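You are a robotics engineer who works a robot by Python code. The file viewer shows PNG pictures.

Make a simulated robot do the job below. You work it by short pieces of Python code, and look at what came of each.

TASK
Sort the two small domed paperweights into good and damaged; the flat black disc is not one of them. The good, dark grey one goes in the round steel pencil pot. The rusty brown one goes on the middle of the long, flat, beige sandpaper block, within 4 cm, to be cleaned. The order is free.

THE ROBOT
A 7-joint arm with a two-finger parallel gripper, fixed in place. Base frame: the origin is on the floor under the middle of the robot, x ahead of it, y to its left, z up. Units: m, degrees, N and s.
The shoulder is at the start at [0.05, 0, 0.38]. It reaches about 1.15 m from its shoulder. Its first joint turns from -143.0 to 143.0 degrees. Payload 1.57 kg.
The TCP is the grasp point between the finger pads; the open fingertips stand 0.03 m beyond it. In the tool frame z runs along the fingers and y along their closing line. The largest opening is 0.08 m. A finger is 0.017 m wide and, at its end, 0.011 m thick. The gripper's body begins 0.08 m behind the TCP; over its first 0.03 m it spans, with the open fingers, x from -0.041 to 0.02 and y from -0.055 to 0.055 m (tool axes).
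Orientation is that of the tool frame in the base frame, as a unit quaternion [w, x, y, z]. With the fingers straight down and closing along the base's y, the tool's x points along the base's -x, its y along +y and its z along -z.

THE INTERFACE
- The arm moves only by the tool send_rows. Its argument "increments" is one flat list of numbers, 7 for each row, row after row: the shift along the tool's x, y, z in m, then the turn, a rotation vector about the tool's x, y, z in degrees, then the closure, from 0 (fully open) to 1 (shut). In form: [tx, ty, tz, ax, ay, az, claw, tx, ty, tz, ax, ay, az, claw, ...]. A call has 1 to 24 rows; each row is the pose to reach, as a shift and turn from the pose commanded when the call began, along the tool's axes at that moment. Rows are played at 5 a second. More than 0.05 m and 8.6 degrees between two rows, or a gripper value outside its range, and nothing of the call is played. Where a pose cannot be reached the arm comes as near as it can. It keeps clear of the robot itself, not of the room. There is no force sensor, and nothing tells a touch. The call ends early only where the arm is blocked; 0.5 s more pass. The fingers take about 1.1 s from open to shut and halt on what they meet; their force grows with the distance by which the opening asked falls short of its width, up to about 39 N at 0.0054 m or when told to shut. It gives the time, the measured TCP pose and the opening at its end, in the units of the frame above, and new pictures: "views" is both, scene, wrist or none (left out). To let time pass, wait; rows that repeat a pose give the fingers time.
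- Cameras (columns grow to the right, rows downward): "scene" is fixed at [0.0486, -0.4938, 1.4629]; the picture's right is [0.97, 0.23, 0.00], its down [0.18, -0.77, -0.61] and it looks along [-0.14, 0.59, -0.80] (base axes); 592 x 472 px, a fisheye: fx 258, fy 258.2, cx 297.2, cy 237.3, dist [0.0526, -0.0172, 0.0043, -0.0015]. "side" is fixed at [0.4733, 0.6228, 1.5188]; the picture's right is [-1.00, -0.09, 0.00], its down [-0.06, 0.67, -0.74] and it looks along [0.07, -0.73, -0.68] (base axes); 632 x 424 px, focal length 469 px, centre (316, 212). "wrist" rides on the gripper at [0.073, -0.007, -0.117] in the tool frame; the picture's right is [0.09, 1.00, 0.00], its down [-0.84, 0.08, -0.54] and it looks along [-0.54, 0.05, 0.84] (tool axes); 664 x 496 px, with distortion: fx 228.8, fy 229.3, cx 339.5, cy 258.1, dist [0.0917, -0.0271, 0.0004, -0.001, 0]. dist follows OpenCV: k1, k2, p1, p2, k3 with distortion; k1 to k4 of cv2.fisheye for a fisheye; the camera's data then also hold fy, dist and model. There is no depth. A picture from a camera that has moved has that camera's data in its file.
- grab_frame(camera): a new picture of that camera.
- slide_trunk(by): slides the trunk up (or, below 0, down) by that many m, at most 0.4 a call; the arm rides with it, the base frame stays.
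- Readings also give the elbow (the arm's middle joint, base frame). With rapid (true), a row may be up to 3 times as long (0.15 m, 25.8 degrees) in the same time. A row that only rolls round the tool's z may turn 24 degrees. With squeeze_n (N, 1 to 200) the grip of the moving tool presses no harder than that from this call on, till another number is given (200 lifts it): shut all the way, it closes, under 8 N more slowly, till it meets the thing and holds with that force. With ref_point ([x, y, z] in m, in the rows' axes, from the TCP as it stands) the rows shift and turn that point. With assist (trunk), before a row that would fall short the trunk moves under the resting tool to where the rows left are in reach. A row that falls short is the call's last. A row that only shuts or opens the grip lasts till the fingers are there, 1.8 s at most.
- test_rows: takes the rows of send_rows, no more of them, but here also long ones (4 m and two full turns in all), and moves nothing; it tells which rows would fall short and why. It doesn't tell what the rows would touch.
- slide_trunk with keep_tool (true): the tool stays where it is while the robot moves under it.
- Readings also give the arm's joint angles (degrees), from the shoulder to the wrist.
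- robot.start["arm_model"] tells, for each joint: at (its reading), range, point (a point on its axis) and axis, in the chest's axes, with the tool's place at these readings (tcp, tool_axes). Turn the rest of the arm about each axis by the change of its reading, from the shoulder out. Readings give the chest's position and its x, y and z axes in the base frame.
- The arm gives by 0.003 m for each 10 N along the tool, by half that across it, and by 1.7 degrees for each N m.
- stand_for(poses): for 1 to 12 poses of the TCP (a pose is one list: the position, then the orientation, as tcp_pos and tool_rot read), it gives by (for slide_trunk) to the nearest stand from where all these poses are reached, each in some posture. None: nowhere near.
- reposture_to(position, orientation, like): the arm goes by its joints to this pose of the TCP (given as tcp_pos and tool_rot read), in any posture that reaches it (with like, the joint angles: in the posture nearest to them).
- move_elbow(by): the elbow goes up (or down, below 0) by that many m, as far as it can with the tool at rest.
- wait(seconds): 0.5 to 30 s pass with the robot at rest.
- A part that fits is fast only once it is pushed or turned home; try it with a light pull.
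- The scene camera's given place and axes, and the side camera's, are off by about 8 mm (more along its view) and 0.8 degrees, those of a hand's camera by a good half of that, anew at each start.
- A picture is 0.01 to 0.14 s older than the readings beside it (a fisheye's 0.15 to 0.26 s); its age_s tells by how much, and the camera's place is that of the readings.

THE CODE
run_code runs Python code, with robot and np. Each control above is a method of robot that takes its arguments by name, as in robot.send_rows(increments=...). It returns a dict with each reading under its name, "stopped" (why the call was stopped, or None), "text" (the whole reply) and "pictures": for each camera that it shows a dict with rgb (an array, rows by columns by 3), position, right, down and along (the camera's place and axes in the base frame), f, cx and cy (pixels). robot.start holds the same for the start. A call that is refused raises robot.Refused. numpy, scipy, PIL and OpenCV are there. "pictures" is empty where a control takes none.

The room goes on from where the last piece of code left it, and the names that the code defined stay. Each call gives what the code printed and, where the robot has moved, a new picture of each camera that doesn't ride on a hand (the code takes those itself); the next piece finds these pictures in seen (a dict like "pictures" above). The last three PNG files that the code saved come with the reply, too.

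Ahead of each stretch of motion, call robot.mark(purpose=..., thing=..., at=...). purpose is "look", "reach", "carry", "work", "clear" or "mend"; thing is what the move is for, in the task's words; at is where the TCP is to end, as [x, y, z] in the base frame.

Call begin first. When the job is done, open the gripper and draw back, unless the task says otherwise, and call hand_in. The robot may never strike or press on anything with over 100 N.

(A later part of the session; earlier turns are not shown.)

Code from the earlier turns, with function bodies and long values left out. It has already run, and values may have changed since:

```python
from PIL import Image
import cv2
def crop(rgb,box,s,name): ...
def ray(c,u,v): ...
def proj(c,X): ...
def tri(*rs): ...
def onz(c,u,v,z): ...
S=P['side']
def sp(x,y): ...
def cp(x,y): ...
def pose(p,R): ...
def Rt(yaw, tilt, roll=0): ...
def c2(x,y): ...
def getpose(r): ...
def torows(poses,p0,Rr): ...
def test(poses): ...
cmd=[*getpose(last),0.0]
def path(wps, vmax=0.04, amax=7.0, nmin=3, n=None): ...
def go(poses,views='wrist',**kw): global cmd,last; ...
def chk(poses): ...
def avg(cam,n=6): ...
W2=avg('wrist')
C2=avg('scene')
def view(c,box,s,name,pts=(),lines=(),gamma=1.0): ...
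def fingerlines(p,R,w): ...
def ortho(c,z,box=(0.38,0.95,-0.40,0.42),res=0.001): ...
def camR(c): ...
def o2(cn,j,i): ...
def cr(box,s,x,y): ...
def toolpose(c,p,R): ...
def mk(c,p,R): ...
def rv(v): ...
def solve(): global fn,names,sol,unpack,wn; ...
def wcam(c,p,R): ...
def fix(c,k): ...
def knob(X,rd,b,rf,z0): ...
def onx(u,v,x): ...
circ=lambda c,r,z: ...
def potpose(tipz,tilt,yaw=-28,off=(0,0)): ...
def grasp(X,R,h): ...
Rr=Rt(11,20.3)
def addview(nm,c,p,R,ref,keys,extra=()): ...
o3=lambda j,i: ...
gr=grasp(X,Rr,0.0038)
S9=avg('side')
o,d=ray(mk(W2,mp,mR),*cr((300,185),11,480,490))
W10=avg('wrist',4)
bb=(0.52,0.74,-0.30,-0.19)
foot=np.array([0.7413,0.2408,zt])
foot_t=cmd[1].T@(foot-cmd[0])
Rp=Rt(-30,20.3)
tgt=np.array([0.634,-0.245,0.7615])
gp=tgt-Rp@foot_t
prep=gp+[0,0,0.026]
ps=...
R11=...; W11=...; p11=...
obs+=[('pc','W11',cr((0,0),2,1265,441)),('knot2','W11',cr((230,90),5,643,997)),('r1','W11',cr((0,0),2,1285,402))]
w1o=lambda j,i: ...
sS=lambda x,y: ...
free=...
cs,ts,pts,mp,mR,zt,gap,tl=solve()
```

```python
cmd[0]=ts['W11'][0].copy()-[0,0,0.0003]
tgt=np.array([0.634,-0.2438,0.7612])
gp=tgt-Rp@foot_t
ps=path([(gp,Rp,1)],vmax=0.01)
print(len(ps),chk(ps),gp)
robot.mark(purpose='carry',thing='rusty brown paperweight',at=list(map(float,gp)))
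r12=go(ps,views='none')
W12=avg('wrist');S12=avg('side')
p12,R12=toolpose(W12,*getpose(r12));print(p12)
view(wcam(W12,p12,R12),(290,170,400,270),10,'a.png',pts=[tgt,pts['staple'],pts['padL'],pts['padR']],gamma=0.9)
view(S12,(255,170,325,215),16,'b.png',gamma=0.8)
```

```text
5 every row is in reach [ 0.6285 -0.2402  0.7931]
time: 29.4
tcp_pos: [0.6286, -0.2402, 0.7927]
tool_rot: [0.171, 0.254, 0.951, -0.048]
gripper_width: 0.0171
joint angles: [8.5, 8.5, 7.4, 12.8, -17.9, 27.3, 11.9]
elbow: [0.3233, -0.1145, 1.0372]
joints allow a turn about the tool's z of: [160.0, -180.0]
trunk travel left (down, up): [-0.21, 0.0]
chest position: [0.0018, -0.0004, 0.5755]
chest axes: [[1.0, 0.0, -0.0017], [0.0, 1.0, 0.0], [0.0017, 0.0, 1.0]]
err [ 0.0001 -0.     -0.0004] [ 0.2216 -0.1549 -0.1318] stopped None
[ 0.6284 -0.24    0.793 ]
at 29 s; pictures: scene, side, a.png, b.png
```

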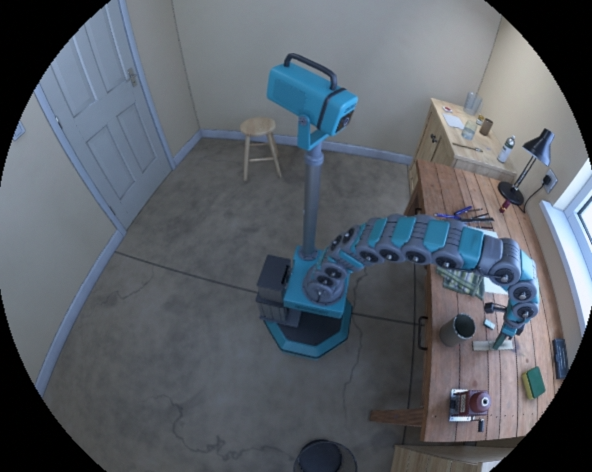

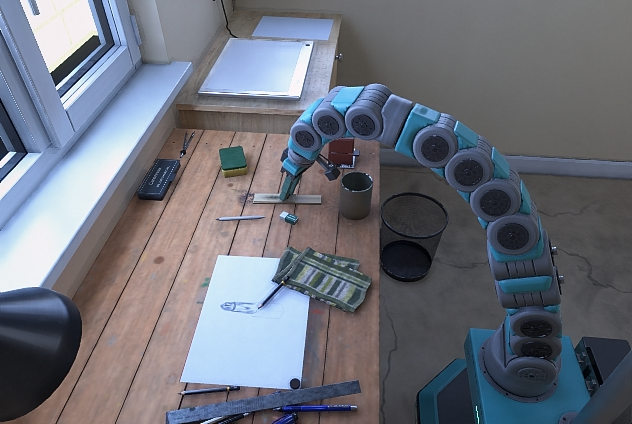

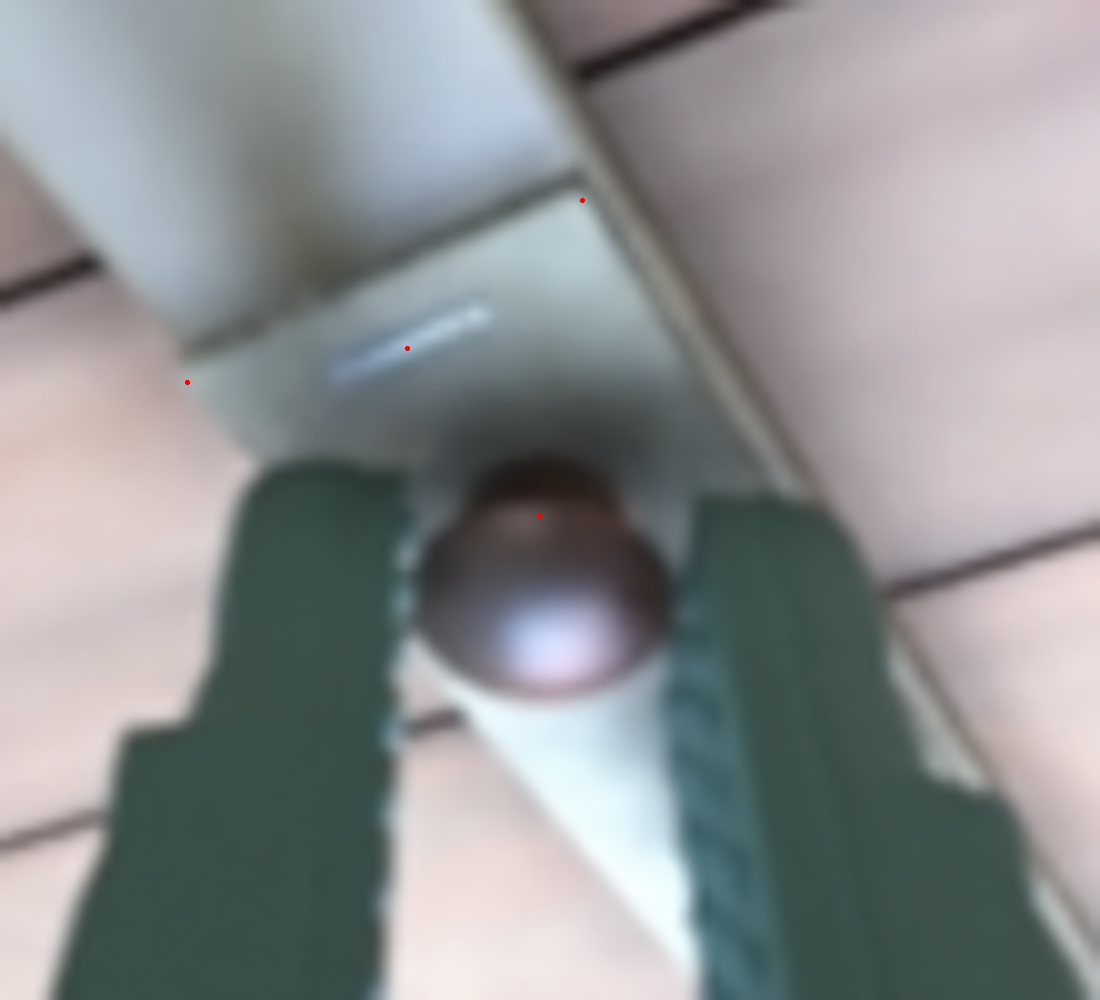

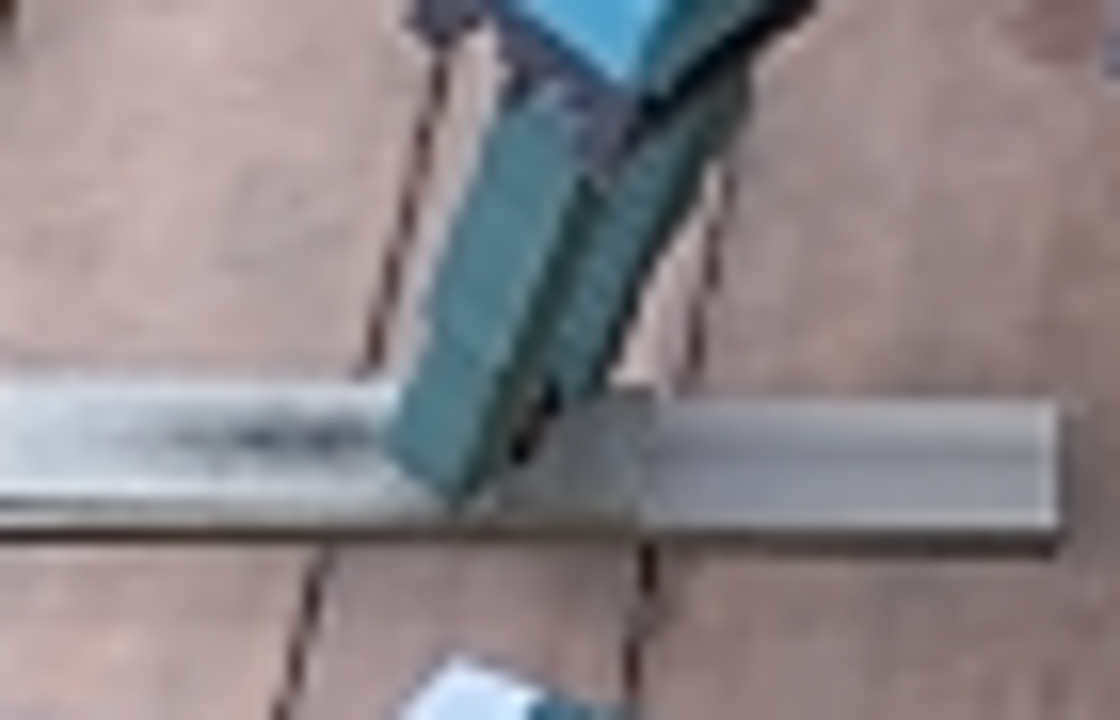

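```python
end=gp+np.array([-0.03,0.017,0.10])
robot.mark(purpose='clear',thing='rusty brown paperweight',at=list(map(float,end)))
ps=path([(gp+[-0.006,0.0035,0.03],Rp,0.55),(end,Rp,0.0)],vmax=0.03)
print(chk(ps))
go([(cmd[0],cmd[1],0.6)],views='none')
r13=go(ps,views='none',squeeze_n=200)
W13=avg('wrist');S13=avg('side');C13=avg('scene')
p13,R13=toolpose(W13,*getpose(r13))
Image.fromarray(W13['rgb']).resize((1328,992),Image.LANCZOS).save('w.png')
view(W13,(280,110,400,230),8,'a.png',gamma=0.9)
view(S13,(235,160,385,235),9,'b.png',gamma=0.8)
```

```text
every row is in reach
time: 30.2
tcp_pos: [0.6281, -0.2397, 0.7923]
tool_rot: [0.171, 0.253, 0.951, -0.048]
gripper_width: 0.0323
joint angles: [8.5, 8.5, 7.4, 12.8, -17.9, 27.4, 11.9]
elbow: [0.3229, -0.1194, 1.0334]
joints allow a turn about the tool's z of: [160.0, -180.0]
trunk travel left (down, up): [-0.21, 0.0]
chest position: [0.0018, -0.0004, 0.5755]
chest axes: [[1.0, 0.0, -0.0017], [0.0, 1.0, 0.0], [0.0017, 0.0, 1.0]]
err [-0.0004  0.0005 -0.0008] [ 0.2021 -0.1601 -0.2408] stopped None
time: 31.9
tcp_pos: [0.5988, -0.2244, 0.8921]
tool_rot: [0.17, 0.252, 0.951, -0.047]
gripper_width: 0.08
joint angles: [7.2, 8.7, 6.0, 7.5, -16.6, 34.3, 8.8]
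elbow: [0.3077, -0.0957, 1.0663]
joints allow a turn about the tool's z of: [160.0, -180.0]
trunk travel left (down, up): [-0.21, 0.0]
chest position: [0.0017, -0.0003, 0.5755]
chest axes: [[1.0, 0.0, -0.0016], [0.0, 1.0, -0.0002], [0.0016, 0.0002, 1.0]]
err [ 0.0003 -0.0012 -0.001 ] [ 0.1029 -0.0272 -0.3356] stopped None
at 32 s; pictures: scene, side, w.png, a.png, b.png
```

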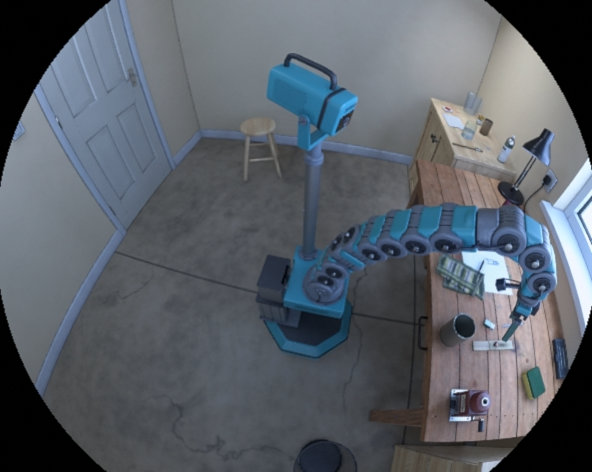

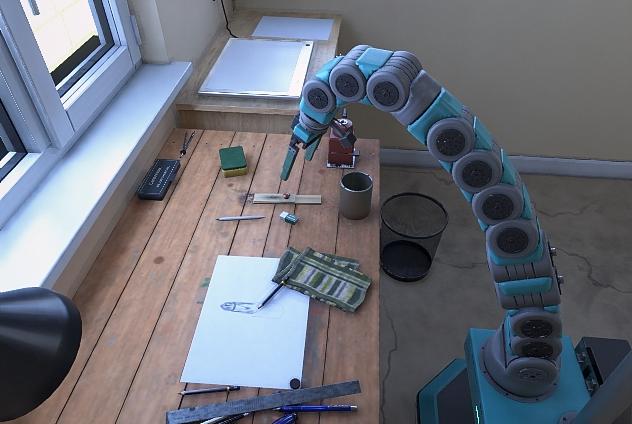

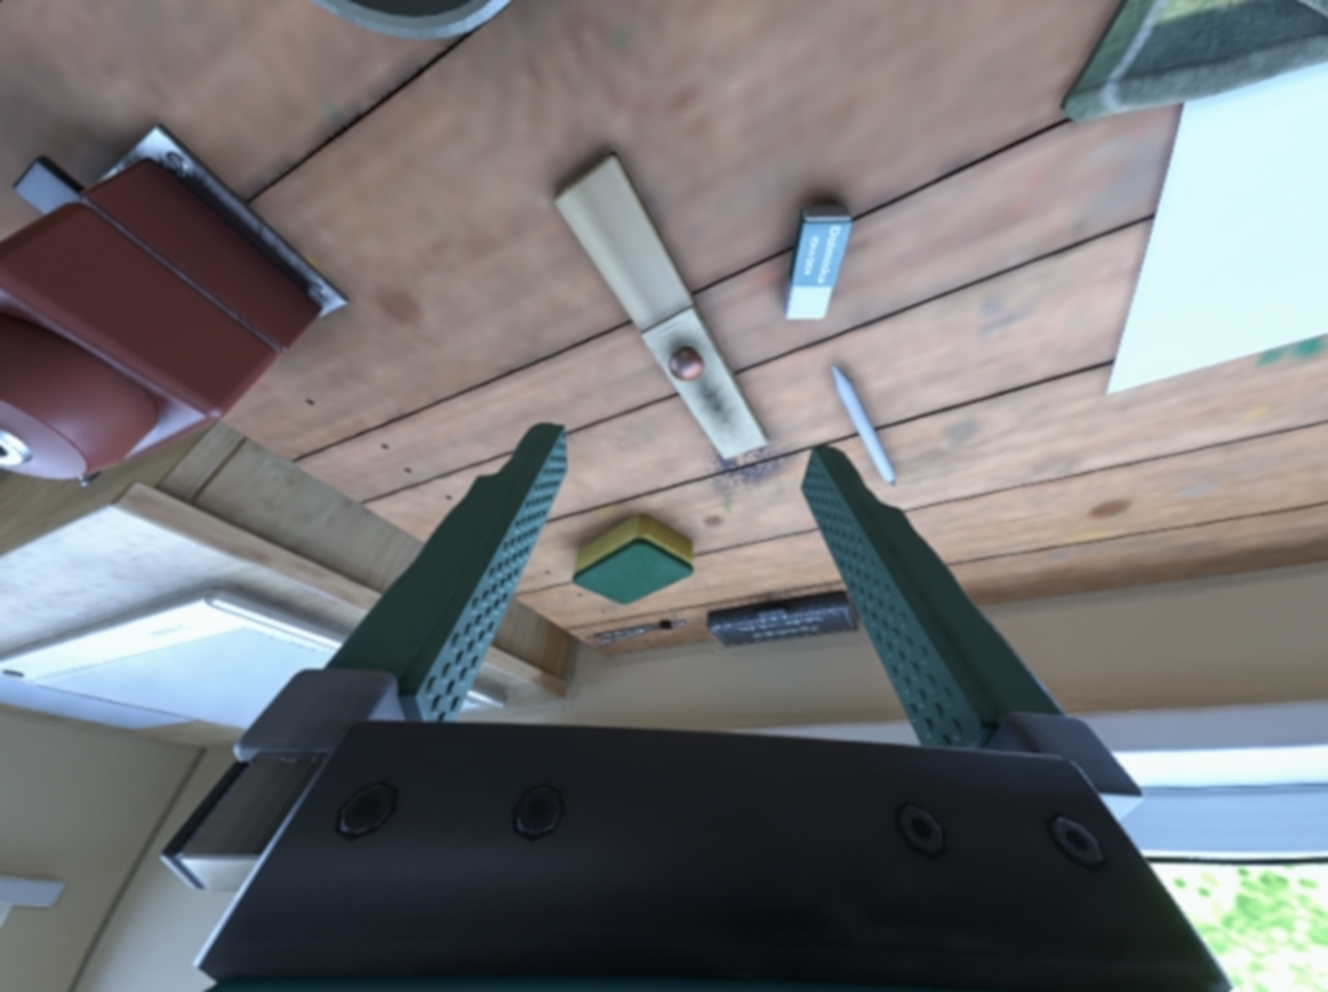

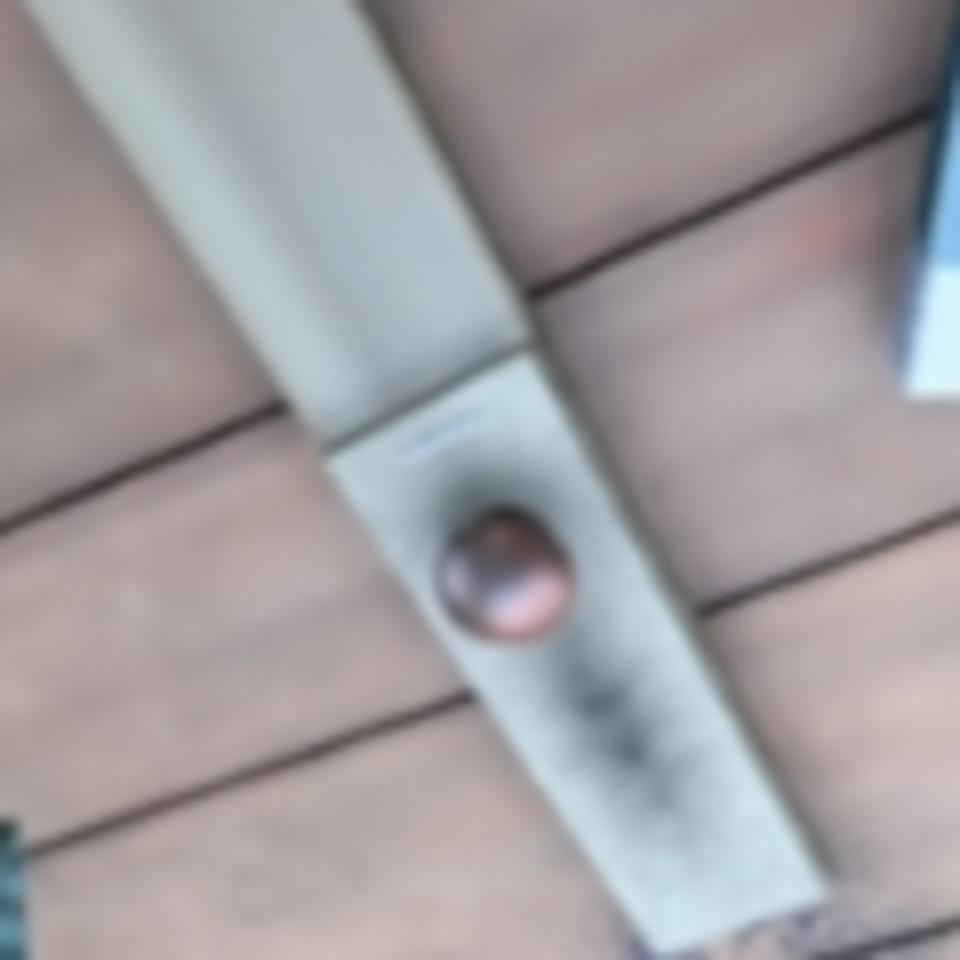

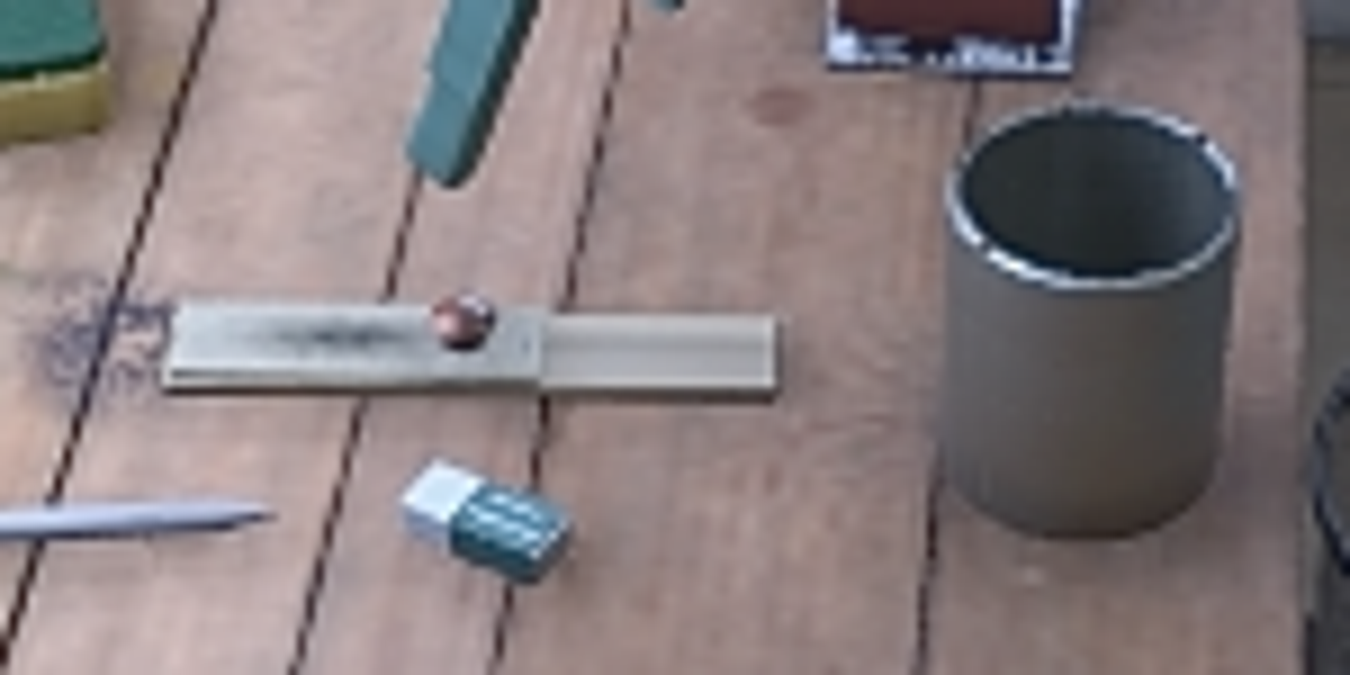

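```python
c13=wcam(W13,p13,R13)
X,e=tri(ray(c13,*cr((280,110),8,506,577)),ray(cs['S'],*cr((235,160),9,463,322)))
cor=[onz(c13,*cr((0,0),2,*uv),z) for uv,z in[((555,200),.758),((612,157),.758),((767,444),.761),((724,460),.761)]]
mid=np.mean(cor,0);print(X,e,mid,np.linalg.norm((X-mid)[:2]))
d=np.abs(cv2.GaussianBlur(S13['rgb'].astype(np.float32),(3,3),0)-cv2.GaussianBlur(S['rgb'].astype(np.float32),(3,3),0)).max(2)
Image.fromarray(np.clip(d*3,0,255).astype(np.uint8)).crop((100,100,420,424)).resize((960,972)).save('d.png')
```

```text
[ 0.6351 -0.2448  0.7674] [3.298366246764466e-05, 3.298366246753008e-05] [ 0.6324 -0.2452  0.7595] 0.002790037443582946
at 32 s; pictures: d.png
```

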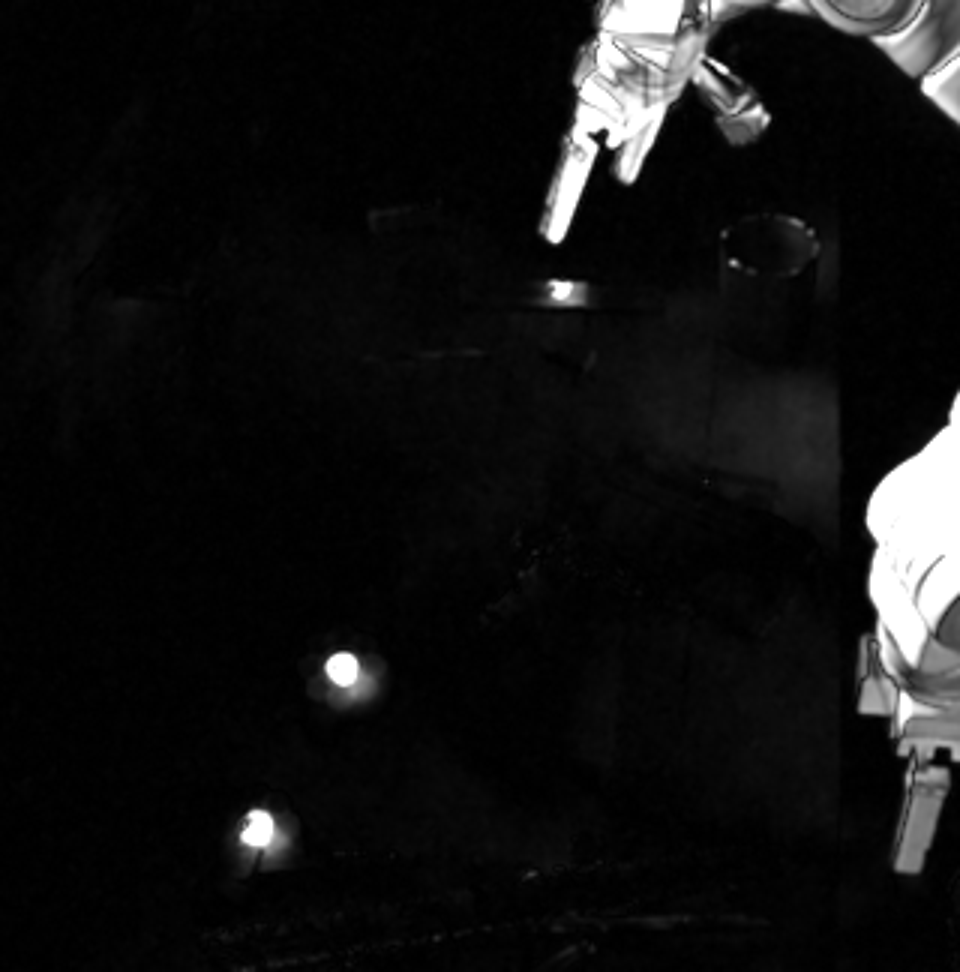

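Request:
hand_in()

```text
Handed in.
```

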